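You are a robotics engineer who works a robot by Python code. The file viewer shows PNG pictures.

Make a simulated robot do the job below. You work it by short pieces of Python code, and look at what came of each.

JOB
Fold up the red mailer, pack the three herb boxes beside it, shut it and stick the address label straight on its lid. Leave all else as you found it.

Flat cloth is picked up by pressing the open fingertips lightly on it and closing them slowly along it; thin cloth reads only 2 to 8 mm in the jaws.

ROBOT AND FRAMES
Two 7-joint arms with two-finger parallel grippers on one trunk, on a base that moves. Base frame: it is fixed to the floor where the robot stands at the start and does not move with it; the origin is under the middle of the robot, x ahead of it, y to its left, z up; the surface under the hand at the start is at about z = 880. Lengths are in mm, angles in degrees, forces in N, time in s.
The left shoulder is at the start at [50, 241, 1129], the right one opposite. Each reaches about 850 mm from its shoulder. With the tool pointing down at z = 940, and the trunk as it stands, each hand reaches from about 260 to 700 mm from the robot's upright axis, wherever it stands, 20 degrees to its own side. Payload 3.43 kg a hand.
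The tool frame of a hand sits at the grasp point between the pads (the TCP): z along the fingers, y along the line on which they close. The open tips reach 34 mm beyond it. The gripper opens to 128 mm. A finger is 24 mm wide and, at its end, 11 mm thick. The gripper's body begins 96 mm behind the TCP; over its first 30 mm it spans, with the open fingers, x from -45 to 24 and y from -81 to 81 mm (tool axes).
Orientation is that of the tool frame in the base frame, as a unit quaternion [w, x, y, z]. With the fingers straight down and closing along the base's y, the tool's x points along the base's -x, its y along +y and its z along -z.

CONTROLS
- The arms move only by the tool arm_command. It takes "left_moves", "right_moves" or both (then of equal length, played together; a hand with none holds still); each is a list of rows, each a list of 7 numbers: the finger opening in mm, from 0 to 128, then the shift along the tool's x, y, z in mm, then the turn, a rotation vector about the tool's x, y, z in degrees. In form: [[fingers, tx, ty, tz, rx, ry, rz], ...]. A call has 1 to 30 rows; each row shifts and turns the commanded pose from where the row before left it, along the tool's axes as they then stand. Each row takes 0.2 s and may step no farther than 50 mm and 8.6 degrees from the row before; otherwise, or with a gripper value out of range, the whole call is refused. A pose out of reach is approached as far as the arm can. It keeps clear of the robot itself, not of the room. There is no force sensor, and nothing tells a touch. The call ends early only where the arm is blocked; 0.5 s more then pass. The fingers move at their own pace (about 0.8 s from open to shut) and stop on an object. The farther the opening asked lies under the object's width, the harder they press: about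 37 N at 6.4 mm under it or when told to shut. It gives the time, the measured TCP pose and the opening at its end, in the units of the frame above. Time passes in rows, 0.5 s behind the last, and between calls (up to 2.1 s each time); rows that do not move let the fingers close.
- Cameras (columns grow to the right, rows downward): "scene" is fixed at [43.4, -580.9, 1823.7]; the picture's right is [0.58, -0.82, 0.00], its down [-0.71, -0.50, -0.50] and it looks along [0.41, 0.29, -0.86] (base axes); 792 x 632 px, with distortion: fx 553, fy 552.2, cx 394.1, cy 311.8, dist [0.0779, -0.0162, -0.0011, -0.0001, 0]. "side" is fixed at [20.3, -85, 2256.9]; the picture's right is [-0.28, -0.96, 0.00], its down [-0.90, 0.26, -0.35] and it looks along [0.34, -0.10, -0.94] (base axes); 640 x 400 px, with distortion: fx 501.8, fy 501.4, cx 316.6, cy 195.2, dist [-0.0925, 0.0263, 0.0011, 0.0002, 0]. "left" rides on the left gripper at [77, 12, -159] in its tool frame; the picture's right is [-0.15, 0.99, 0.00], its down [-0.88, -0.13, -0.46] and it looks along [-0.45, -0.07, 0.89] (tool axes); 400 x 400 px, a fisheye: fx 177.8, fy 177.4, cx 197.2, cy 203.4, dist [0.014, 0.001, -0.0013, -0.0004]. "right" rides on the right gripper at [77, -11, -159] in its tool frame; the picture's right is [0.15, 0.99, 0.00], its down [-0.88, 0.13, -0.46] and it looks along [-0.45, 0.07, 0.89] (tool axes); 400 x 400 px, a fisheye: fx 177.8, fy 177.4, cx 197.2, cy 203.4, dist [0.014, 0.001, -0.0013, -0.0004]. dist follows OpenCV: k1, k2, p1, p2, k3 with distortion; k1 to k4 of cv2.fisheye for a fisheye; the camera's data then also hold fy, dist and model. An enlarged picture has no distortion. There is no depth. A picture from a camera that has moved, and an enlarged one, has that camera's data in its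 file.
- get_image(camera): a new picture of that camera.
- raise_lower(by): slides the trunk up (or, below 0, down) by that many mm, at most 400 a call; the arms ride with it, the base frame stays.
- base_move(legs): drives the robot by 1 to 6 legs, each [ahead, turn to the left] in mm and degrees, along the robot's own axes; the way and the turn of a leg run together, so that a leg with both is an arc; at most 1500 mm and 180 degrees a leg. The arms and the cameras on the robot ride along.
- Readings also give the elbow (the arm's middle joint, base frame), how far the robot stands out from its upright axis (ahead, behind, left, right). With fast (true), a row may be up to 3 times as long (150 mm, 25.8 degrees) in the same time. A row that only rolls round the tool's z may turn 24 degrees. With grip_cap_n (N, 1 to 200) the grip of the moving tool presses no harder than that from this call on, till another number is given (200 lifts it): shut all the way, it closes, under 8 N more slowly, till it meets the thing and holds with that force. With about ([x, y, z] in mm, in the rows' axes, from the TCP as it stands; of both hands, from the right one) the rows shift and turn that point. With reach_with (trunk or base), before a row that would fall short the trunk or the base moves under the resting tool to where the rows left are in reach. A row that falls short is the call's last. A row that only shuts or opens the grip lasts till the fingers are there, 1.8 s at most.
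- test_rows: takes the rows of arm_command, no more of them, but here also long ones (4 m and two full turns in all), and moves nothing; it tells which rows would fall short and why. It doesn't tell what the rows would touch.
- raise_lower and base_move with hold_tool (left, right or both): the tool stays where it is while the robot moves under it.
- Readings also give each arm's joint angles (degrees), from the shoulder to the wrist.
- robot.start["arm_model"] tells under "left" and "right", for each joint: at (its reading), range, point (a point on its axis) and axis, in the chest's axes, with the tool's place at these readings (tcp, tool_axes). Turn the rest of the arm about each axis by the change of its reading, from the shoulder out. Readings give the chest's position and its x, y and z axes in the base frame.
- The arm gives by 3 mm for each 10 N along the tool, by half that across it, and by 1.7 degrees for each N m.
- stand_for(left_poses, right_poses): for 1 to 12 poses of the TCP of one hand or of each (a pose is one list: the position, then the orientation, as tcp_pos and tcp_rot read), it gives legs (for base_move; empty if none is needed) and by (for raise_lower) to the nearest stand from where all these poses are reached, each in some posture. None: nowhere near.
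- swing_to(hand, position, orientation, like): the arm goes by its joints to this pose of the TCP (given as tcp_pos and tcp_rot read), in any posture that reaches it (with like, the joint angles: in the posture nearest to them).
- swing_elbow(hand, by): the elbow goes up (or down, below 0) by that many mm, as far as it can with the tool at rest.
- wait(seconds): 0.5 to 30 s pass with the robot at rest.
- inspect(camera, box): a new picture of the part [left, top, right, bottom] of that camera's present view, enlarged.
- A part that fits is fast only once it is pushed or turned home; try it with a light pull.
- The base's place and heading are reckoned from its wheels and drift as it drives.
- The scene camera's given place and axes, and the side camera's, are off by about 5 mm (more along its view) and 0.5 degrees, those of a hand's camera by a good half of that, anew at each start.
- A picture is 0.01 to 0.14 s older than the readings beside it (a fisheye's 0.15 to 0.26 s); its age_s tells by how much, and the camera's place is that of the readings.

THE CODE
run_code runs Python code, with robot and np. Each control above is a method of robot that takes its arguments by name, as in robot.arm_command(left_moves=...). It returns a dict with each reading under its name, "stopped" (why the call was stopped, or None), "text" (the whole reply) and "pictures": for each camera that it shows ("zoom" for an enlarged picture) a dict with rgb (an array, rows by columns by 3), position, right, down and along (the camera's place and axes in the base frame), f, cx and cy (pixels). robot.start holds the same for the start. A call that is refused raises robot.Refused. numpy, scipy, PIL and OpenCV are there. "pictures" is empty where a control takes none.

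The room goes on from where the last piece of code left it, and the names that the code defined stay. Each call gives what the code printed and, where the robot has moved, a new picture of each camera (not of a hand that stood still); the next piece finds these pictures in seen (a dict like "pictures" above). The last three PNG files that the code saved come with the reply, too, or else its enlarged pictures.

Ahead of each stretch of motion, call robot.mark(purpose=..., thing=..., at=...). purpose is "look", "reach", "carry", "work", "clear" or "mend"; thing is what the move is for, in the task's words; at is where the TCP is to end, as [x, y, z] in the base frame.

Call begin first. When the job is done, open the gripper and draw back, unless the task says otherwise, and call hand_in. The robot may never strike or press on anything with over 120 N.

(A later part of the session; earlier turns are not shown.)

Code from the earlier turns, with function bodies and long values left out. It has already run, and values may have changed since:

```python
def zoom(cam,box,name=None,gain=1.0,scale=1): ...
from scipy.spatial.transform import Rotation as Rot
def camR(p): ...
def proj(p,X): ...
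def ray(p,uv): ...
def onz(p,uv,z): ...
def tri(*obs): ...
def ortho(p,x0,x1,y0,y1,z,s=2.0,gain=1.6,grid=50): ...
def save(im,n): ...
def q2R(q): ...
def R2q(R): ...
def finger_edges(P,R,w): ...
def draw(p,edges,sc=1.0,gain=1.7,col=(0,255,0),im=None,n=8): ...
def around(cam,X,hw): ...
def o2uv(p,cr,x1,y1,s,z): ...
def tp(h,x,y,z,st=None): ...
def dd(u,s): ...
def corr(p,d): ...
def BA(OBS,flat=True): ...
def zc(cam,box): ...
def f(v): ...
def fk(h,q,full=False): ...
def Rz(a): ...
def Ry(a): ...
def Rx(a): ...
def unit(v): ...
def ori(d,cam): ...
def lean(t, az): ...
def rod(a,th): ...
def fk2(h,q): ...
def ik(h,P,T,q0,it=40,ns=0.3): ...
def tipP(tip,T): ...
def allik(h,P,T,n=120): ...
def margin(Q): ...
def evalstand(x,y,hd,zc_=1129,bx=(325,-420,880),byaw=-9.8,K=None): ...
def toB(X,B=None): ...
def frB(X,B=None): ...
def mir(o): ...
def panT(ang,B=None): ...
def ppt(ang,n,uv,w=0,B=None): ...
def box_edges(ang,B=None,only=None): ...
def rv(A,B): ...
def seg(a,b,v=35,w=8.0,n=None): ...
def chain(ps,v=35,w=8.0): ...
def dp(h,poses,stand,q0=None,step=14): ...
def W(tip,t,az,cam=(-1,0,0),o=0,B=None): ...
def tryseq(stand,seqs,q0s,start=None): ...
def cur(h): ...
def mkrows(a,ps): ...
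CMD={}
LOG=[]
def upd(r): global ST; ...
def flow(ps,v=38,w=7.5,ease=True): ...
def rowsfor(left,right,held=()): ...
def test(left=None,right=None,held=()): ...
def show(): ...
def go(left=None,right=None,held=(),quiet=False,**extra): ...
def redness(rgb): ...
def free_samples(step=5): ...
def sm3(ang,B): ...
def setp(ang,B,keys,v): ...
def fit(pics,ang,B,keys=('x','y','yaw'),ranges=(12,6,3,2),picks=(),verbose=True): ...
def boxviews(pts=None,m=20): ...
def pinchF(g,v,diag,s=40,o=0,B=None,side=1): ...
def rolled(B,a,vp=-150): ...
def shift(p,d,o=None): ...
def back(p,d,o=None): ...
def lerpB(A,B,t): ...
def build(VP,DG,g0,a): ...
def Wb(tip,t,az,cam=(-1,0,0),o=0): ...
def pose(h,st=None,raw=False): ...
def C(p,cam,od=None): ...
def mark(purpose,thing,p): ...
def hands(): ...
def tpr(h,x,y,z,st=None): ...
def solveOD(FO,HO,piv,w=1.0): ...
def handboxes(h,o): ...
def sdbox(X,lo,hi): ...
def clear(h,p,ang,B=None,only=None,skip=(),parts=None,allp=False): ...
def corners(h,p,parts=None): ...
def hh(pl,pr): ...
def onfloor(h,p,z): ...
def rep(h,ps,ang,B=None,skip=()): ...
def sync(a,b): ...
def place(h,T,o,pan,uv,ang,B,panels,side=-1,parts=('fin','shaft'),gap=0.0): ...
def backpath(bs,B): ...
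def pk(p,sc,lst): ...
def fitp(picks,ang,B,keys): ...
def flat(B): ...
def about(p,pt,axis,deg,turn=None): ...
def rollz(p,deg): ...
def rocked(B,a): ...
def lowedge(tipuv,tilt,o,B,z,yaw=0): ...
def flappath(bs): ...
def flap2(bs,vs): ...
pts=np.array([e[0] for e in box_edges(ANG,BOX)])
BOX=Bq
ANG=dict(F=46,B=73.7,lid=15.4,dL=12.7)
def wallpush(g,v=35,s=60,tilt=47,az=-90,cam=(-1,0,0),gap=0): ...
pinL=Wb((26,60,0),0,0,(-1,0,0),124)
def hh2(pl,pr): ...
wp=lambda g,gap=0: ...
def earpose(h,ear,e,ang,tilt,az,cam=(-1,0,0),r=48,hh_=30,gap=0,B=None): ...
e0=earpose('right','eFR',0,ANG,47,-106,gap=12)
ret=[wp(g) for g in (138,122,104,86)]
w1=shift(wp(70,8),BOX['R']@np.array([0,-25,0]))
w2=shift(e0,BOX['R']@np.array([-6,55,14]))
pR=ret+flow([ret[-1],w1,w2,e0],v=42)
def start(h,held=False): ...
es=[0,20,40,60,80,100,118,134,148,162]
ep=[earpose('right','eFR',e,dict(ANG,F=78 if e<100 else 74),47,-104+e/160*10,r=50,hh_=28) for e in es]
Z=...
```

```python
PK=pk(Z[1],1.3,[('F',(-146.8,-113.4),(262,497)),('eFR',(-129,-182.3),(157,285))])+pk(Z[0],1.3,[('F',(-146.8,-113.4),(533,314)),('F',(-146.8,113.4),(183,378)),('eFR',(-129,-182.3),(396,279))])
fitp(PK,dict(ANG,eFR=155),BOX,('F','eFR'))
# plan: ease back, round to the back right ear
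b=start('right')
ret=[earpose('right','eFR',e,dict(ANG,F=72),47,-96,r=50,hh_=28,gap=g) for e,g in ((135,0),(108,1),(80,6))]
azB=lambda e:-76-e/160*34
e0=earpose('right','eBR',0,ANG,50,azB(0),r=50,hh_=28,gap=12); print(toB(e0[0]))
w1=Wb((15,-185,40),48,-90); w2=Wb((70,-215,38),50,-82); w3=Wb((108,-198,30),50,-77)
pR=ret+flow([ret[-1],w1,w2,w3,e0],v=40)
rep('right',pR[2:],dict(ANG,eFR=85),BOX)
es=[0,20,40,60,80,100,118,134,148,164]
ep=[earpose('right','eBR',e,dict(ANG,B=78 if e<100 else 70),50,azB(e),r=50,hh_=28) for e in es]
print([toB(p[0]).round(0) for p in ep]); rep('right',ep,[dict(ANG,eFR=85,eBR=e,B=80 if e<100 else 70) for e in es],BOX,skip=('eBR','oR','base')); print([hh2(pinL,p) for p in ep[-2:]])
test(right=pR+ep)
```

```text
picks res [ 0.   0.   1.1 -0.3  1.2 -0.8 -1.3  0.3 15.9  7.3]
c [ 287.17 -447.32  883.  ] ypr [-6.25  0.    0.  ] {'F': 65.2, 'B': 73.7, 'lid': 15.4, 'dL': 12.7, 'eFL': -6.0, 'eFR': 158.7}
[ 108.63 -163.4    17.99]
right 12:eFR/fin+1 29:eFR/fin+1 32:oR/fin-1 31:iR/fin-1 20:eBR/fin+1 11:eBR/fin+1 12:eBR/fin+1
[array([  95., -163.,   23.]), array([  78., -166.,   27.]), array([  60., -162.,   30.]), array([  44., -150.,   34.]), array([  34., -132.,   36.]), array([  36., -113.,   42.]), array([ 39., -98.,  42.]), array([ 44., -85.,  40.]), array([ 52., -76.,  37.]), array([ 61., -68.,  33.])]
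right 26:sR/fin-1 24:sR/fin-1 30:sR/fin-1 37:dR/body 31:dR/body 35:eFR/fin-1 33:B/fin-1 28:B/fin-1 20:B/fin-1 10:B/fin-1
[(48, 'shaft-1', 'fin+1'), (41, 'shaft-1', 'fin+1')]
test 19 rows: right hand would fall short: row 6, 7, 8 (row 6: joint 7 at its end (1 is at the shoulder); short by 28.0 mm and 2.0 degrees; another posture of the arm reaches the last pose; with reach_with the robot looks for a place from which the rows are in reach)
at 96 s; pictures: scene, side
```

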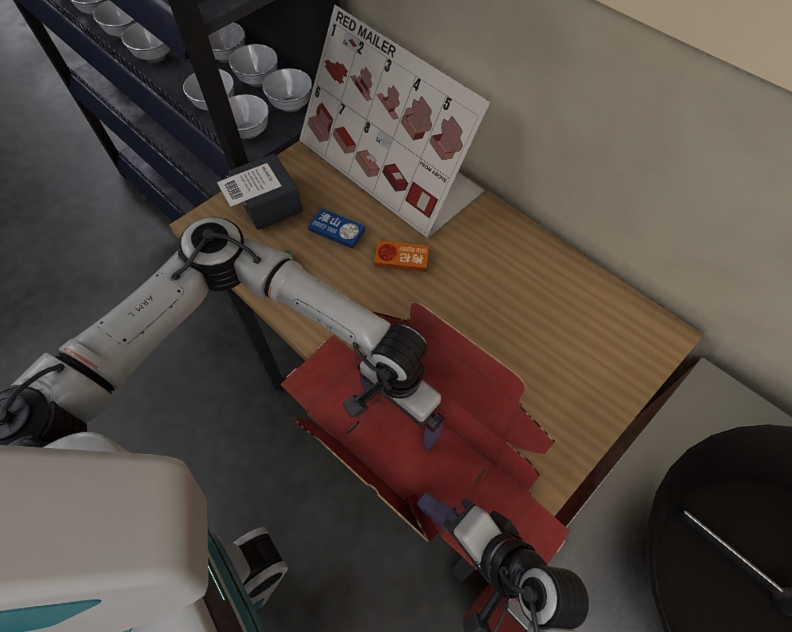

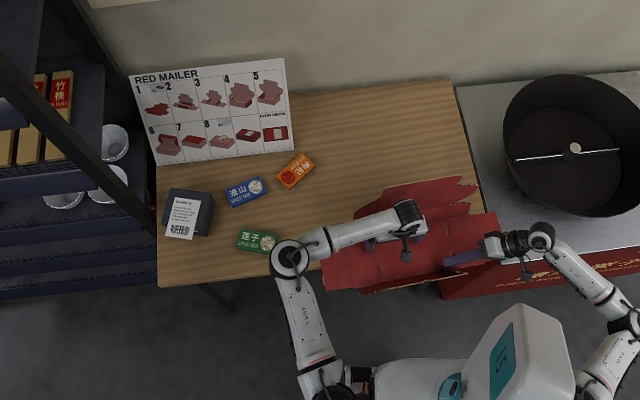

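```python
for k in (0.3,0.5):
    cm=(-1,k*0.7,k*0.7)
    e0=earpose('right','eBR',0,ANG,48,azB(0),cm,r=50,hh_=28,gap=12)
    w1=Wb((15,-185,40),48,-90,(-1,k*0.3,k*0.3)); w2=Wb((70,-218,38),48,-82,(-1,k*0.6,k*0.6)); w3=Wb((112,-200,30),48,-77,cm)
    pR=ret+flow([ret[-1],w1,w2,w3,e0],v=40)
    rep('right',pR[2:],dict(ANG,eFR=85),BOX)
    ep=[earpose('right','eBR',e,dict(ANG,B=78 if e<100 else 70),48,azB(e),(-1,k*0.7*(1-e/170),k*0.7*(1-e/170)),r=50,hh_=28) for e in es]
    rep('right',ep,[dict(ANG,eFR=85,eBR=e,B=80 if e<100 else 70) for e in es],BOX,skip=('eBR','oR','base')); print([hh2(pinL,p) for p in ep[-2:]])
    if test(right=pR+ep): break
print(k)
```

```text
right 12:eFR/fin+1 29:eFR/fin+1 31:oR/fin-1 29:iR/fin-1 21:eBR/fin+1 15:eBR/fin+1 12:eBR/fin-1
right 29:sR/fin-1 25:sR/fin-1 28:sR/fin-1 35:dR/body 24:dR/body 34:eFR/fin-1 34:B/fin-1 29:B/fin-1 21:B/fin-1 10:B/fin-1
[(48, 'shaft-1', 'fin+1'), (41, 'shaft-1', 'fin+1')]
test 19 rows: right hand would fall short: row 7, 8 (row 7: joint 7 at its end (1 is at the shoulder); short by 40.0 mm and 5.0 degrees; another posture of the arm reaches the last pose; with reach_with the robot looks for a place from which the rows are in reach)
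right 12:eFR/fin+1 30:eFR/fin+1 30:sR/fin-1 28:iR/fin-1 21:eBR/fin+1 17:eBR/fin+1 12:eBR/fin-1
right 31:sR/fin-1 24:sR/fin-1 27:sR/fin-1 35:dR/body 23:dR/body 33:eFR/fin-1 35:B/fin-1 29:B/fin-1 21:B/fin-1 10:B/fin-1
[(47, 'shaft-1', 'fin+1'), (41, 'shaft-1', 'fin+1')]
test 19 rows: right hand would fall short: row 7, 8 (row 7: joint 7 at its end (1 is at the shoulder); short by 23.0 mm and 4.0 degrees; another posture of the arm reaches the last pose; with reach_with the robot looks for a place from which the rows are in reach)
0.5
at 96 s; pictures: scene, side
```

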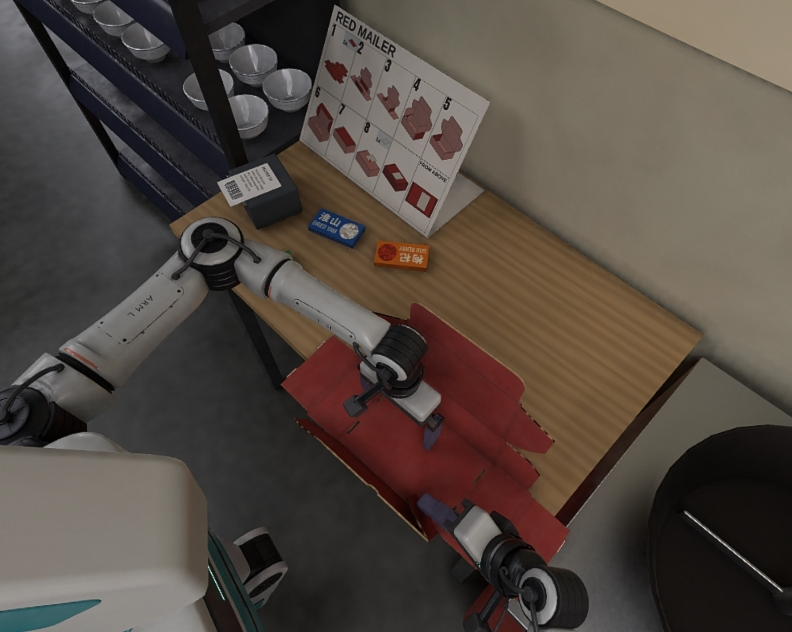

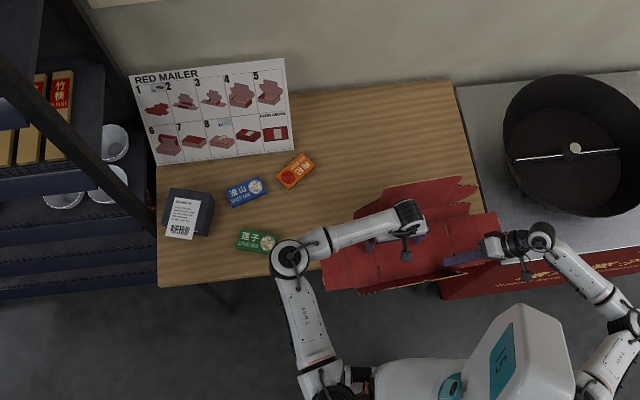

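```python
azB=lambda e:-98-e/160*12
for k in (0.0,0.25,0.5):
    cm=(-1,k*0.7,k*0.7)
    e0=earpose('right','eBR',0,ANG,48,azB(0),cm,r=50,hh_=28,gap=10)
    w1=Wb((15,-182,40),48,-96,(-1,k*0.3,k*0.3)); w2=Wb((70,-212,36),48,-98,(-1,k*0.6,k*0.6)); w3=Wb((112,-196,26),48,-98,cm)
    pR=ret+flow([ret[-1],w1,w2,w3,e0],v=40)
    rep('right',pR[2:],dict(ANG,eFR=85),BOX)
    ep=[earpose('right','eBR',e,dict(ANG,B=78 if e<100 else 70),48,azB(e),(-1,k*0.7*(1-e/170),k*0.7*(1-e/170)),r=50,hh_=28) for e in es]
    print([toB(p[0]).round(0) for p in [e0]+ep])
    rep('right',ep,[dict(ANG,eFR=85,eBR=e,B=80 if e<100 else 70) for e in es],BOX,skip=('eBR','oR','base')); print([hh2(pinL,p) for p in ep[-2:]])
    if test(right=pR+ep): break
print(k)
```

```text
right 12:eFR/fin+1 28:eFR/fin+1 31:oR/fin-1 30:iR/fin-1 17:eBR/fin+1 16:eBR/fin+1 10:eBR/shaft+1
[array([ 117., -163.,   16.]), array([ 103., -163.,   21.]), array([  79., -166.,   27.]), array([  61., -162.,   30.]), array([  45., -151.,   34.]), array([  34., -133.,   36.]), array([  36., -113.,   42.]), array([ 39., -97.,  42.]), array([ 44., -86.,  40.]), array([ 51., -76.,  37.]), array([ 61., -68.,  33.])]
right 29:sR/fin-1 24:sR/fin-1 30:sR/fin-1 39:B/fin+1 35:eFR/fin+1 35:eFR/fin-1 34:B/fin-1 28:B/fin-1 21:B/fin-1 10:B/fin-1
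[(47, 'shaft-1', 'fin+1'), (41, 'shaft-1', 'fin+1')]
test 19 rows: right hand would fall short: row 7, 8 (row 7: joint 7 at its end (1 is at the shoulder); short by 37.0 mm and 1.0 degrees; another posture of the arm reaches the last pose; with reach_with the robot looks for a place from which the rows are in reach)
right 12:eFR/fin+1 28:eFR/fin+1 32:oR/fin-1 30:iR/fin-1 17:eBR/fin+1 17:eBR/fin+1 10:eBR/fin+1
[array([ 115., -163.,   16.]), array([ 101., -163.,   22.]), array([  77., -165.,   27.]), array([  61., -162.,   30.]), array([  45., -151.,   34.]), array([  34., -134.,   36.]), array([  36., -113.,   42.]), array([ 39., -97.,  42.]), array([ 44., -85.,  40.]), array([ 51., -76.,  37.]), array([ 61., -68.,  33.])]
right 29:sR/fin-1 25:sR/fin-1 28:sR/fin-1 38:sR/fin-1 35:eFR/fin-1 34:eFR/fin-1 34:B/fin-1 29:B/fin-1 21:B/fin-1 10:B/fin-1
[(47, 'shaft-1', 'fin+1'), (41, 'shaft-1', 'fin+1')]
test 19 rows: every row is in reach
0.25
at 96 s; pictures: scene, side
```

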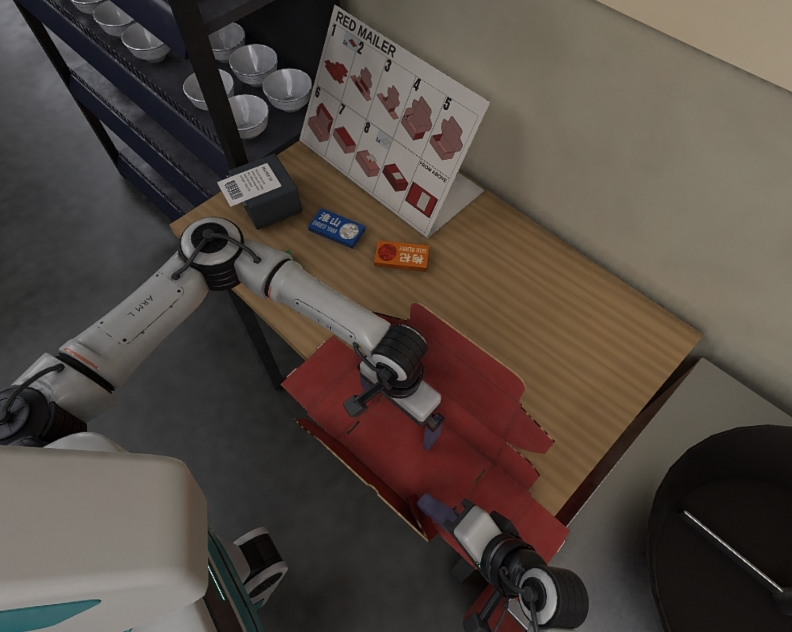

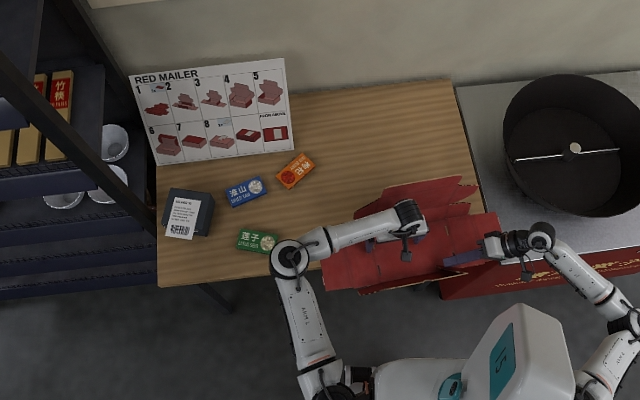

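```python
k=0.32; cm=(-1,k*0.7,k*0.7)
e0=shift(earpose('right','eBR',0,ANG,48,azB(0),cm,r=50,hh_=28,gap=10),(0,0,6))
w1=Wb((15,-182,40),48,-96,(-1,k*0.3,k*0.3)); w2=Wb((70,-212,36),48,-98,(-1,k*0.7,k*0.7)); w3=Wb((112,-196,28),48,-98,cm)
pR=ret+flow([ret[-1],w1,w2,w3,e0],v=38)
if test(right=pR):
    mark('reach','red mailer back right ear',e0); go(right=pR)
    Z=[zc('side',[380,190,500,300]),zc('scene',[390,440,570,610])]
    for i,p in enumerate(Z): save(draw(p,box_edges(dict(ANG,F=72,eFR=85),BOX,only=['F','eFR','eBR','base']),1.3),f'v{i}.png')
```

```text
test 9 rows: every row is in reach
left: tip [ 319.79 -392.33  883.34] open 126.5 q [90.7, 24.2, -96.6, 91.9, -89.8, 83.6, -99.6] err [ 0.24 -1.82 12.34] rot [-0.02 -0.34  0.04]
right: tip [ 378.04 -620.26  903.11] open 0.0 q [70.4, 25.1, -61.4, 41.0, -68.5, 84.7, -163.6] err [-4.74  1.92 -2.29] rot [0.04 0.37 0.23]
t 97.9 base [-157.2, -317.9, -18.7] chest [-155.6, -321.0, 1182.8]
at 98 s; pictures: scene, right, side, v0.png, v1.png
```

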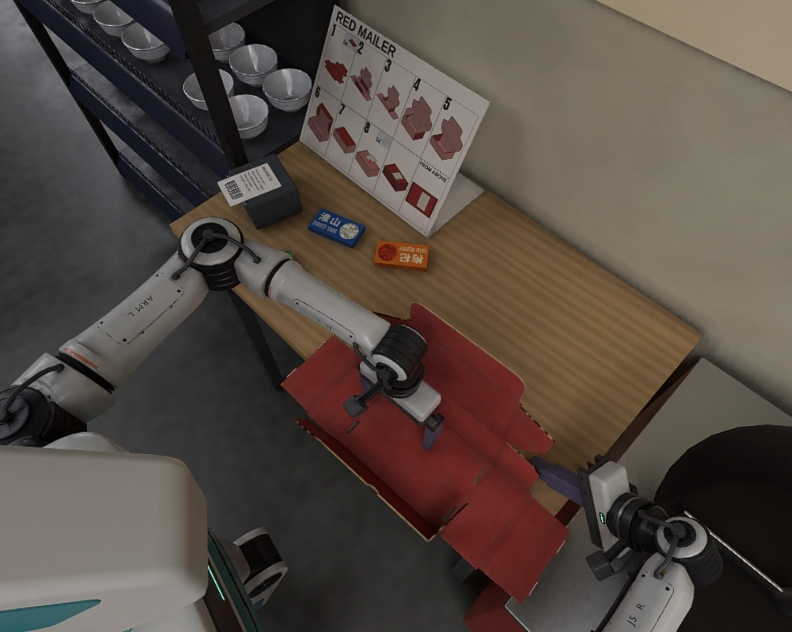

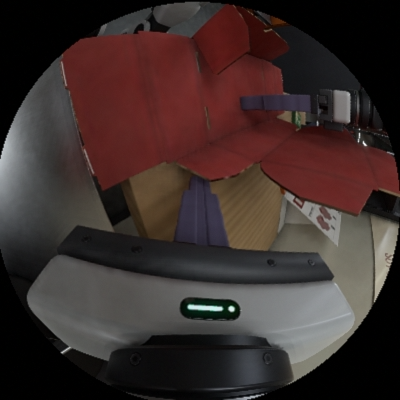

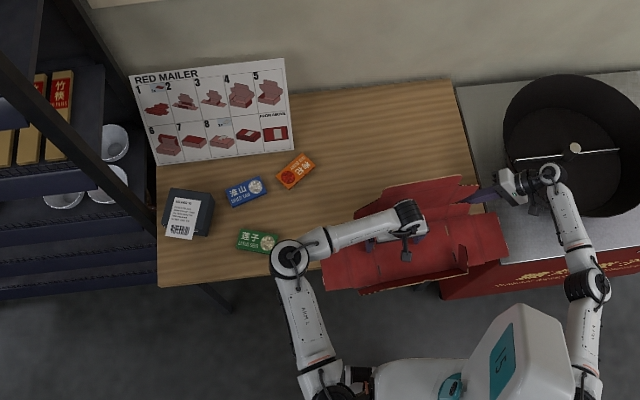

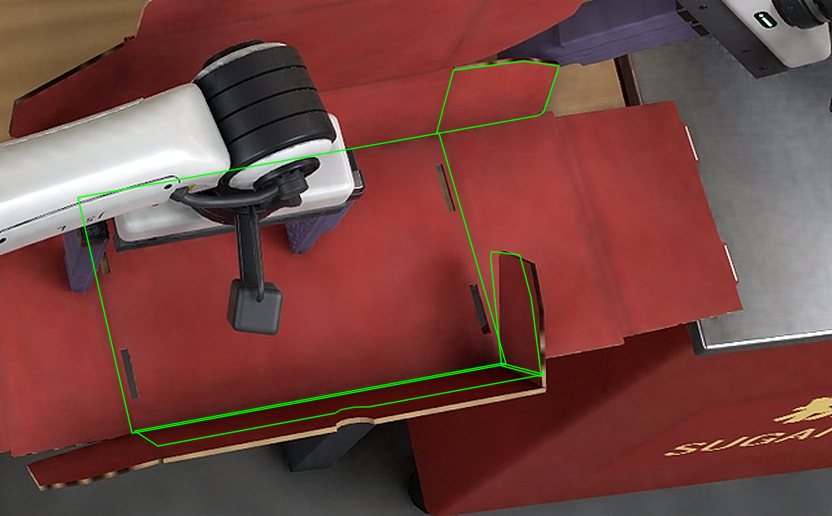

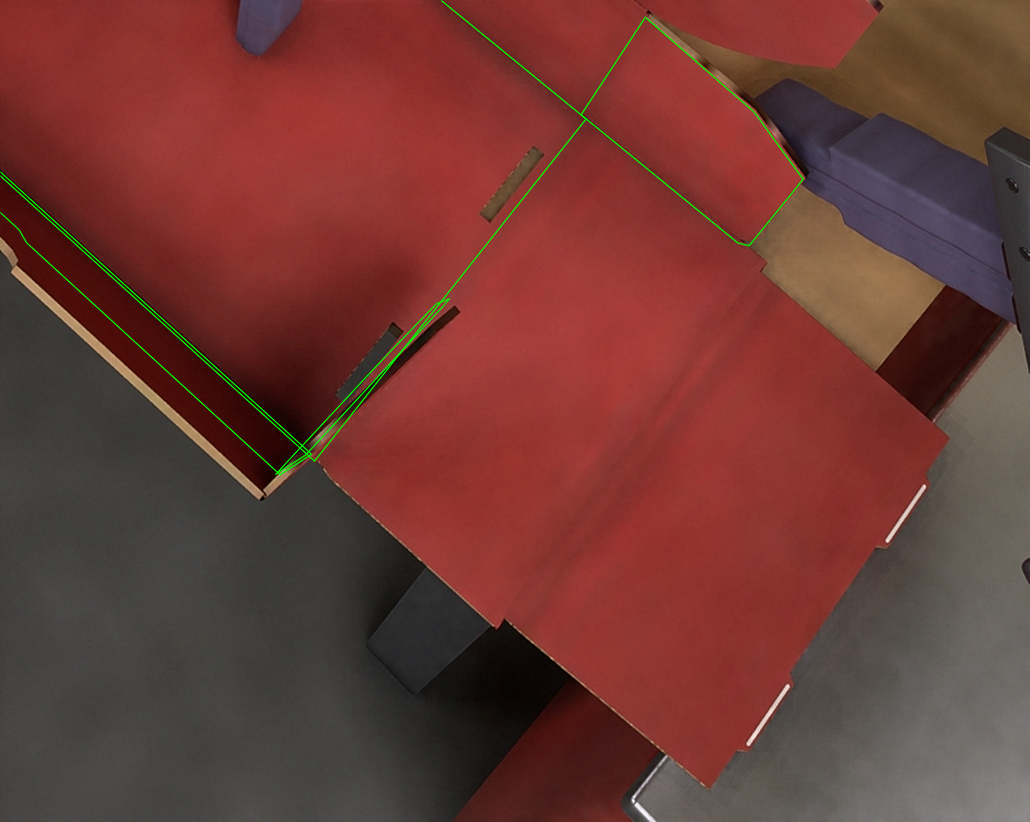

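```python
ANG.update(F=65,eFR=80)
es=[0,20,40,60,80,100,118,134,149,165]
hs=[28,28,26,24,21,18,16,16,17,18]
ep=[earpose('right','eBR',e,dict(ANG,B=78 if e<70 else (75 if e<125 else 70)),48,azB(e),(-1,k*0.7*(1-e/170),k*0.7*(1-e/170)),r=50,hh_=h_) for e,h_ in zip(es,hs)]
print([toB(p[0]).round(0) for p in ep]); rep('right',ep,[dict(ANG,eBR=e,B=76 if e<100 else 70) for e in es],BOX,skip=('eBR',))
if test(right=ep):
    mark('work','red mailer back right ear',ep[-1]); go(right=ep)
    print(toB(cur('right')[0]),toB(ep[-1][0]))
    Z=[zc('side',[380,170,500,280]),zc('scene',[420,400,580,560]),zc('right',[100,80,320,280])]
    for i,p in enumerate(Z): save(draw(p,box_edges(dict(ANG,B=70,eBR=160),BOX,only=['B','eBR','base','lid']),1.3),f'v{i}.png')
```

```text
[array([ 100., -163.,   22.]), array([  77., -165.,   27.]), array([  60., -161.,   29.]), array([  44., -151.,   30.]), array([  34., -134.,   31.]), array([  30., -113.,   29.]), array([ 32., -98.,  27.]), array([ 40., -85.,  28.]), array([ 48., -76.,  27.]), array([ 59., -68.,  24.])]
right 19:oR/fin-1 19:oR/fin-1 20:oR/fin-1 21:oR/fin-1 23:oR/fin-1 21:oR/fin-1 18:base/fin-1 19:base/fin-1 17:base/fin-1 9:B/fin-1
test 10 rows: every row is in reach
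left: tip [ 319.86 -392.34  883.34] open 125.3 q [90.7, 24.3, -96.7, 92.0, -90.0, 83.5, -99.5] err [ 0.31 -1.82 12.34] rot [-0.02 -0.46  0.04]
right: tip [ 338.42 -521.78  906.  ] open 0.0 q [60.4, 38.3, -63.7, 87.1, -79.5, 59.9, -151.2] err [-0.13 -0.64 -0.56] rot [0.17 0.2  0.02]
t 100.4 base [-157.2, -317.9, -18.7] chest [-155.6, -321.1, 1183.1]
[ 59.05 -68.43  23.  ] [ 59.11 -67.78  23.56]
at 100 s; pictures: scene, right, side, v0.png, v1.png, v2.png
```

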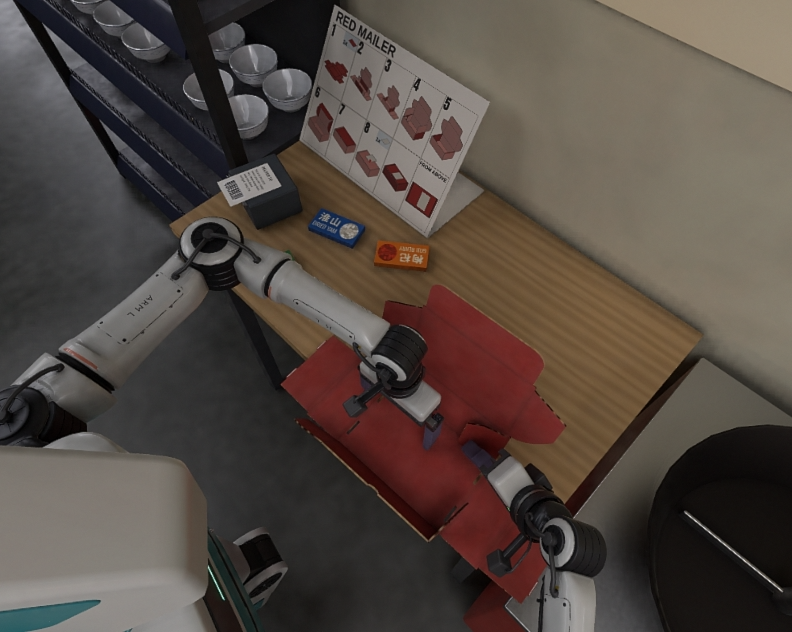

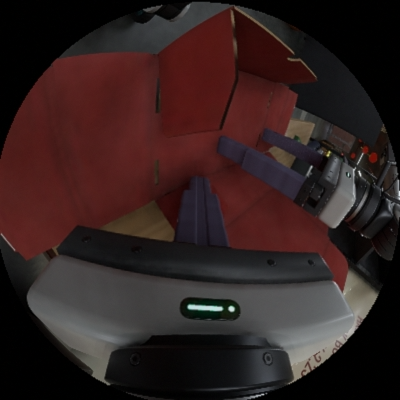

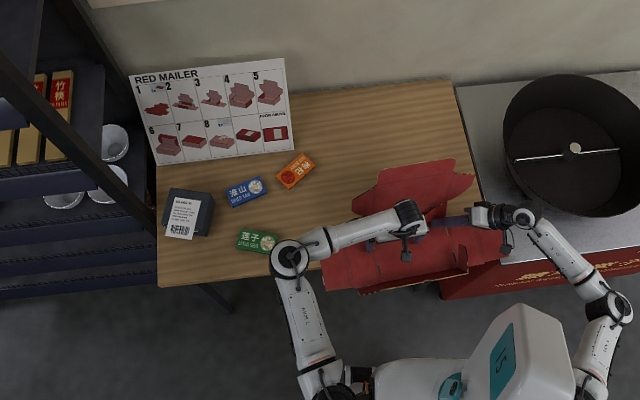

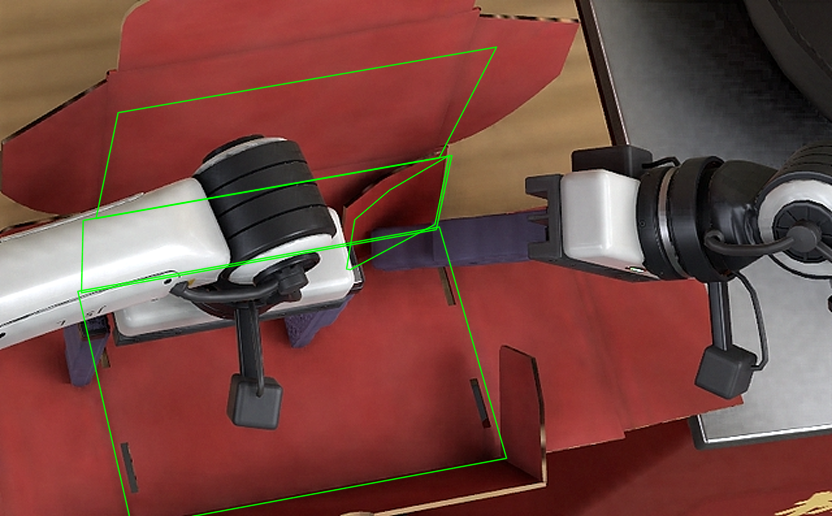

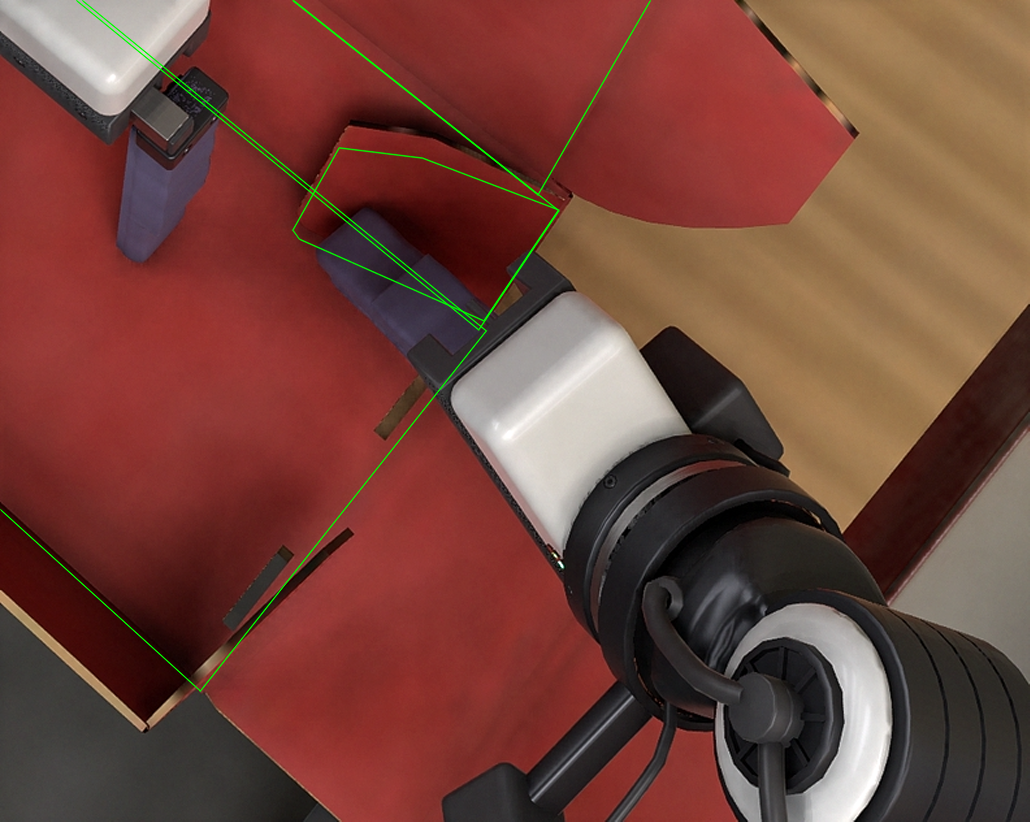

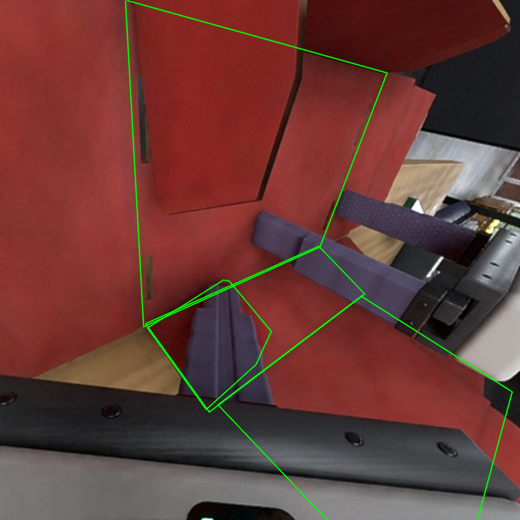

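```python
V=boxviews(pts,40); A,Bq=fit(V,dict(ANG,B=65,eBR=160),BOX,keys=('x','y','yaw','B','lid','dL','dR'))
PK=pk(Z[1],1.3,[('B',(147,-113.4),(572,194)),('eBR',(129,-182.3),(348,127))])
fitp(PK,A,Bq,('B','eBR'))
for i,p in enumerate(V): save(draw(p,box_edges(A,Bq)+hands(),1.3),f'v{i}.png')
```

```text
fit n 612 med 0.41 c [ 288.65 -447.65  883.  ] ypr [-6.07  0.    0.  ] {'F': 65.0, 'B': 65.2, 'lid': 13.0, 'dL': 10.7, 'eFL': -6.0, 'eFR': 80.0, 'eBR': 160.0, 'dR': 0.7}
picks res [-0.4  0.1  1.5  0.3]
c [ 288.65 -447.65  883.  ] ypr [-6.07  0.    0.  ] {'F': 65.0, 'B': 65.1, 'lid': 13.0, 'dL': 10.7, 'eFL': -6.0, 'eFR': 80.0, 'eBR': 161.6, 'dR': 0.7}
at 100 s; pictures: v0.png, v1.png
```

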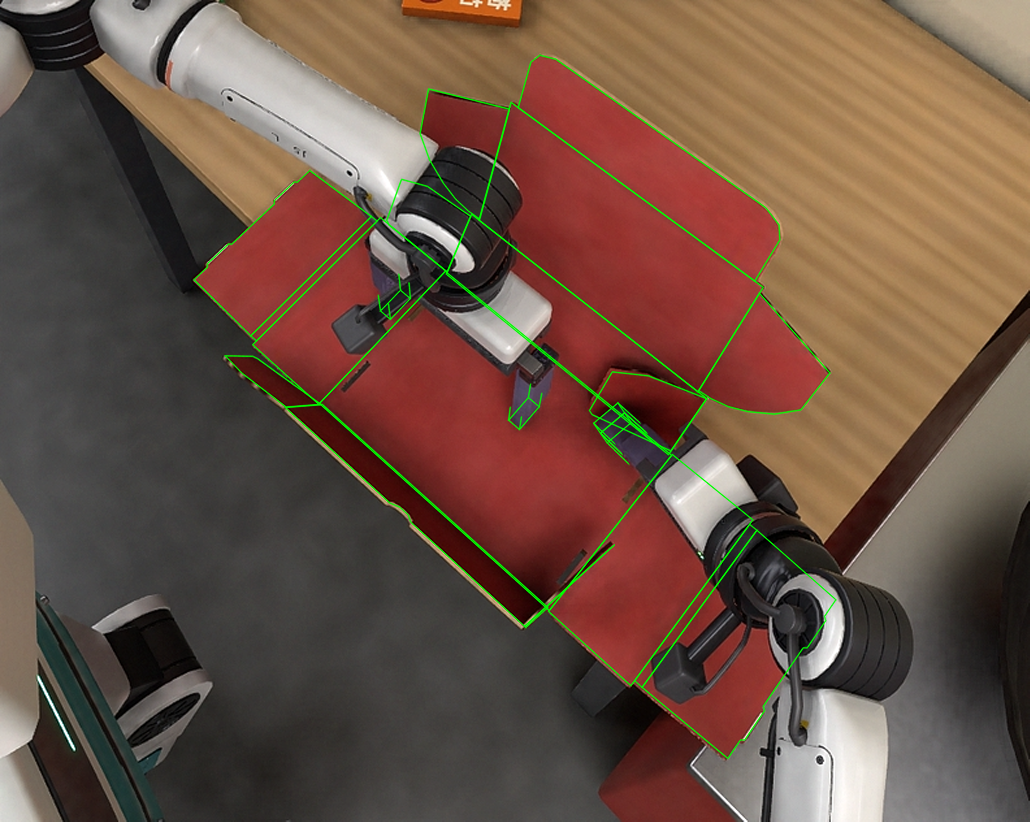

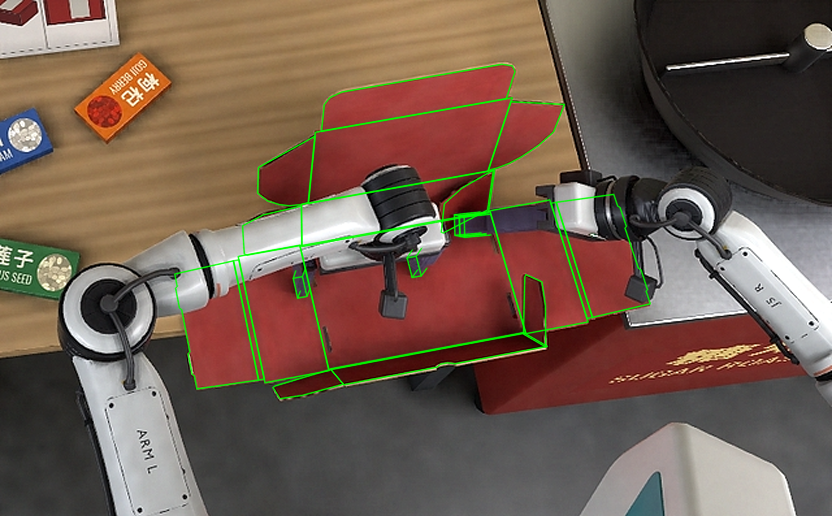

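```python
BOX=Bq; ANG=dict(F=65,B=65.2,lid=13,dL=10.7,eFL=-6,eFR=80,eBR=83)
ret=[earpose('right','eBR',e,dict(ANG,B=66),48,-108,r=50,hh_=20,gap=g) for e,g in ((138,0),(110,1),(84,5))]
pinR=Wb((26,-47,0),0,0,(-1,0,0),84)
r1=Wb((5,-150,75),42,-108); r2=Wb((8,-125,115),24,-112,o=40); r3=Wb((20,-58,80),4,-130,o=84); r4=shift(pinR,(0,0,8))
pR=flow([ret[-1],r1,r2,r3,r4],v=36)+[shift(pinR,(0,0,-3)),shift(pinR,(0,0,-12))]
rep('right',pR,ANG,BOX)
a=start('left',True)
es=[0,20,40,60,80,100,118,134,149,165]; hs=[28,28,26,24,21,18,16,16,17,18]
for tilt,az in ((50,100),(56,98),(60,96)):
    e0=earpose('left','eFL',-6,ANG,tilt,az,r=50,hh_=28,gap=12)
    l1=shift(a,(0,0,40),110); l2=Wb((-20,105,110),14,90,o=60); l3=Wb((-115,160,100),tilt*0.7,92,o=10); l4=Wb((-142,165,55),tilt,az)
    pL=flow([a,l1,l2,l3,l4,e0],v=40)
    rep('left',pL,ANG,BOX)
    ep=[earpose('left','eFL',e,dict(ANG,F=76 if e<70 else (73 if e<125 else 66)),tilt,az,r=50,hh_=h_) for e,h_ in zip(es,hs)]
    rep('left',ep,[dict(ANG,eFL=e) for e in es],BOX,skip=('eFL',)); print([hh2(p,pinR) for p in ep[-2:]])
    print(test(left=pL+ep,held=['left']))
print(len(pL),len(pR))
```

```text
right 14:eBR/fin+1 27:eBR/fin+1 33:eBR/fin+1 41:eBR/fin-1 37:eBR/fin-1 20:eBR/fin-1 10:eBR/fin-1 14:eBR/fin-1 12:eBR/shaft-1 8:base/fin+1 -3:base/fin+1 -7:base/fin+1
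left 10:base/fin-1 35:oL/fin+1 63:dL/bump 88:dL/bump 76:eFL/fin+1 47:eFL/fin+1 37:eFL/fin+1 32:eFL/fin+1 24:eFL/fin+1 22:eFL/fin-1 18:eFL/fin-1 12:eFL/fin-1
left 17:oL/fin+1 18:oL/fin+1 20:oL/fin+1 22:oL/fin+1 23:oL/fin+1 21:oL/fin+1 19:base/fin+1 22:base/fin+1 20:base/fin+1 11:F/fin+1
[(78, 'fin-1', 'shaft+1'), (79, 'fin-1', 'shaft+1')]
test 22 rows: left hand would fall short: row 8, 9, 10 (row 8: joint 4 at its end (1 is at the shoulder); short by 10.0 mm and 2.0 degrees; another posture of the arm reaches the last pose; with reach_with the robot looks for a place from which the rows are in reach)
False
left 12:base/fin-1 38:oL/fin+1 67:dL/bump 90:eFL/fin+1 69:eFL/fin+1 44:eFL/fin+1 36:eFL/fin+1 32:eFL/fin+1 24:eFL/fin+1 23:eFL/fin-1 19:eFL/fin-1 12:eFL/shaft-1
left 17:oL/fin+1 18:oL/fin+1 19:oL/fin+1 21:oL/fin+1 23:oL/fin+1 21:oL/fin+1 19:base/fin+1 21:base/fin+1 19:base/fin+1 11:F/fin+1
[(78, 'fin-1', 'shaft+1'), (79, 'fin-1', 'shaft+1')]
test 22 rows: left hand would fall short: row 8, 9, 10 (row 8: joint 4 at its end (1 is at the shoulder); short by 8.0 mm and 2.0 degrees; another posture of the arm reaches the last pose; with reach_with the robot looks for a place from which the rows are in reach)
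False
left 13:base/fin-1 41:oL/fin+1 70:dL/bump 87:eFL/fin+1 66:eFL/fin+1 42:eFL/fin+1 35:eFL/fin+1 31:eFL/fin+1 24:eFL/fin+1 23:eFL/fin+1 18:eFL/fin-1 12:eFL/shaft-1
left 16:oL/fin+1 17:oL/fin+1 19:oL/fin+1 21:oL/fin+1 23:oL/fin+1 21:oL/fin+1 18:base/fin+1 21:base/fin+1 19:base/fin+1 11:F/fin+1
[(79, 'fin-1', 'shaft+1'), (80, 'fin-1', 'shaft+1')]
test 22 rows: left hand would fall short: row 9 (row 9: joint 4 at its end (1 is at the shoulder); short by 28.0 mm and 8.0 degrees; another posture of the arm reaches the last pose; with reach_with the robot looks for a place from which the rows are in reach)
False
12 12
at 100 s; pictures: scene, side
```

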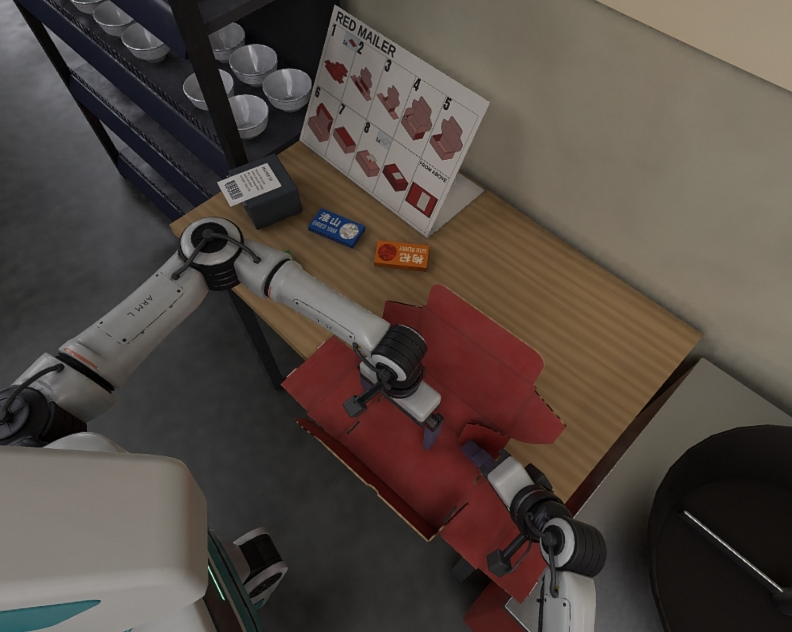

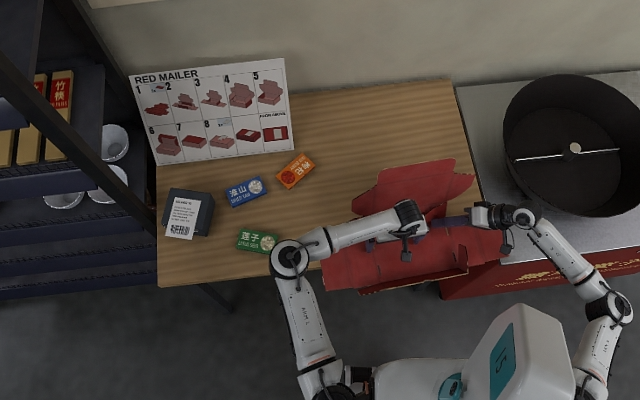

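```python
for tilt,az in ((56,90),(56,86),(60,84)):
    e0=earpose('left','eFL',-6,ANG,tilt,az,r=50,hh_=28,gap=11)
    l1=shift(a,(0,0,40),110); l2=Wb((-5,110,110),20,75,o=60); l3=Wb((-105,165,100),tilt*0.88,76,o=10); l4=Wb((-143,168,52),tilt,az-5)
    pL=flow([a,l1,l2,l3,l4,e0],v=40)
    rep('left',pL,ANG,BOX)
    ep=[earpose('left','eFL',e,dict(ANG,F=76 if e<70 else (73 if e<125 else 66)),tilt-e/165*6,az,r=50,hh_=h_) for e,h_ in zip(es,hs)]
    print([toB(p[0]).round(0) for p in [e0]+ep])
    rep('left',ep,[dict(ANG,eFL=e) for e in es],BOX,skip=('eFL',)); print([hh2(p,pinR) for p in ep[-2:]])
    if test(left=pL+ep,held=['left']): break
print(tilt,az,len(pL),len(pR))
n=max(len(pL),len(pR)); sL=[a]*3+pL; sR=ret+pR
n=max(len(sL),len(sR)); sL+= [sL[-1]]*(n-len(sL)); sR+=[sR[-1]]*(n-len(sR))
print([hh2(x,y)[0] for x,y in zip(sL,sR)]); test(left=sL,right=sR,held=['left'])
```

```text
left 12:base/fin-1 37:oL/fin+1 54:dL/bump 69:dL/bump 80:dL/bump 67:eFL/fin+1 46:eFL/fin+1 36:eFL/fin+1 23:eFL/fin+1 24:eFL/fin-1 20:eFL/fin-1 11:eFL/shaft-1
[array([-128.,  159.,    5.]), array([-100.,  163.,   21.]), array([-79., 166.,  26.]), array([-60., 161.,  29.]), array([-45., 150.,  31.]), array([-35., 131.,  33.]), array([-31., 114.,  31.]), array([-32.,  99.,  28.]), array([-42.,  86.,  31.]), array([-49.,  76.,  29.]), array([-59.,  68.,  25.])]
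left 17:oL/fin+1 17:oL/fin+1 20:oL/fin+1 22:oL/fin+1 24:oL/fin+1 22:oL/fin+1 20:base/fin+1 22:base/fin+1 20:F/fin+1 10:F/fin+1
[(77, 'fin-1', 'shaft+1'), (79, 'fin-1', 'shaft+1')]
test 22 rows: every row is in reach
56 90 12 12
[55, 77, 107, 120, 135, 153, 165, 167, 156, 153, 172, 191, 208, 203, 192]
test 15 rows: every row is in reach
at 100 s; pictures: scene, side
```

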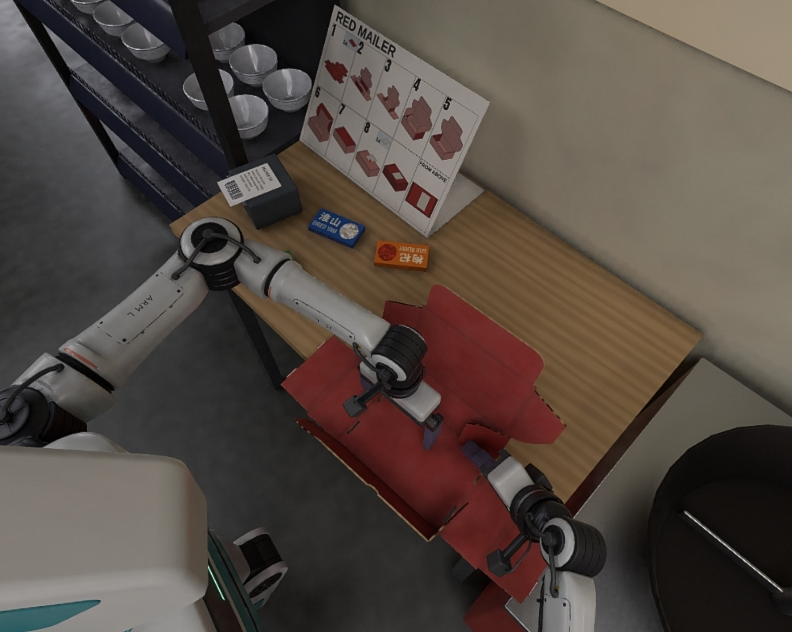

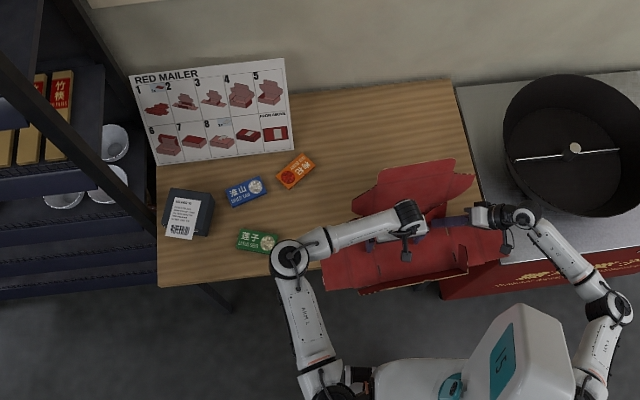

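```python
e0=Wb((-132,163,22),56,90)
pL=flow([a,l1,l2,l3,Wb((-145,168,55),56,85),e0],v=40)
r2=Wb((4,-122,115),24,-112,o=40); r3=Wb((14,-54,90),4,-130,o=84)
pR=flow([ret[-1],r1,r2,r3,r4],v=36)+[shift(pinR,(0,0,-3)),shift(pinR,(0,0,-12))]
sL=[a]*3+pL; sR=ret+pR
rep('left',pL,ANG,BOX); rep('right',pR,dict(ANG,eBR=88),BOX)
if test(left=sL,right=sR,held=['left']):
    mark('reach','red mailer front left ear and base',e0); go(left=sL,right=sR,held=['left'])
    V=boxviews(pts,40); A,Bq=fit(V,ANG,BOX,keys=('x','y','yaw','B','lid'))
    for i,p in enumerate(V): save(draw(p,box_edges(A,Bq)+hands(),1.3),f'v{i}.png')
```

```text
left 13:base/fin-1 40:oL/fin+1 56:dL/bump 72:dL/bump 83:eFL/fin+1 59:eFL/fin+1 40:eFL/fin+1 33:eFL/fin+1 22:eFL/fin+1 24:eFL/fin-1 14:eFL/fin-1
right 21:eBR/fin+1 30:eFR/fin+1 36:eFR/fin+1 42:eFR/fin-1 38:eBR/fin-1 24:eBR/fin-1 16:eBR/fin-1 11:eBR/fin-1 7:eBR/shaft-1 8:base/fin+1 -3:base/fin+1 -7:base/fin+1
test 15 rows: every row is in reach
left: tip [ 174.99 -274.57  906.67] open 0.2 q [58.5, 93.8, -91.4, 136.0, -52.5, 28.0, -165.8] err [ 0.36 -2.96  1.67] rot [-0.11 -0.19  0.23]
right: tip [ 311.94 -496.71  882.24] open 84.0 q [82.1, 11.4, -84.7, 76.7, -98.4, 91.7, -127.9] err [ 2.4   0.43 11.24] rot [-0.01 -0.23  0.22]
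t 104.4 base [-157.2, -317.9, -18.7] chest [-156.2, -321.7, 1186.3]
fit n 652 med 0.55 c [ 288.12 -446.98  883.  ] ypr [-6.21  0.    0.  ] {'F': 65.0, 'B': 62.6, 'lid': 13.3, 'dL': 10.7, 'eFL': -6.0, 'eFR': 80.0, 'eBR': 83.0}
at 104 s; pictures: scene, right, left, side, v0.png, v1.png
```

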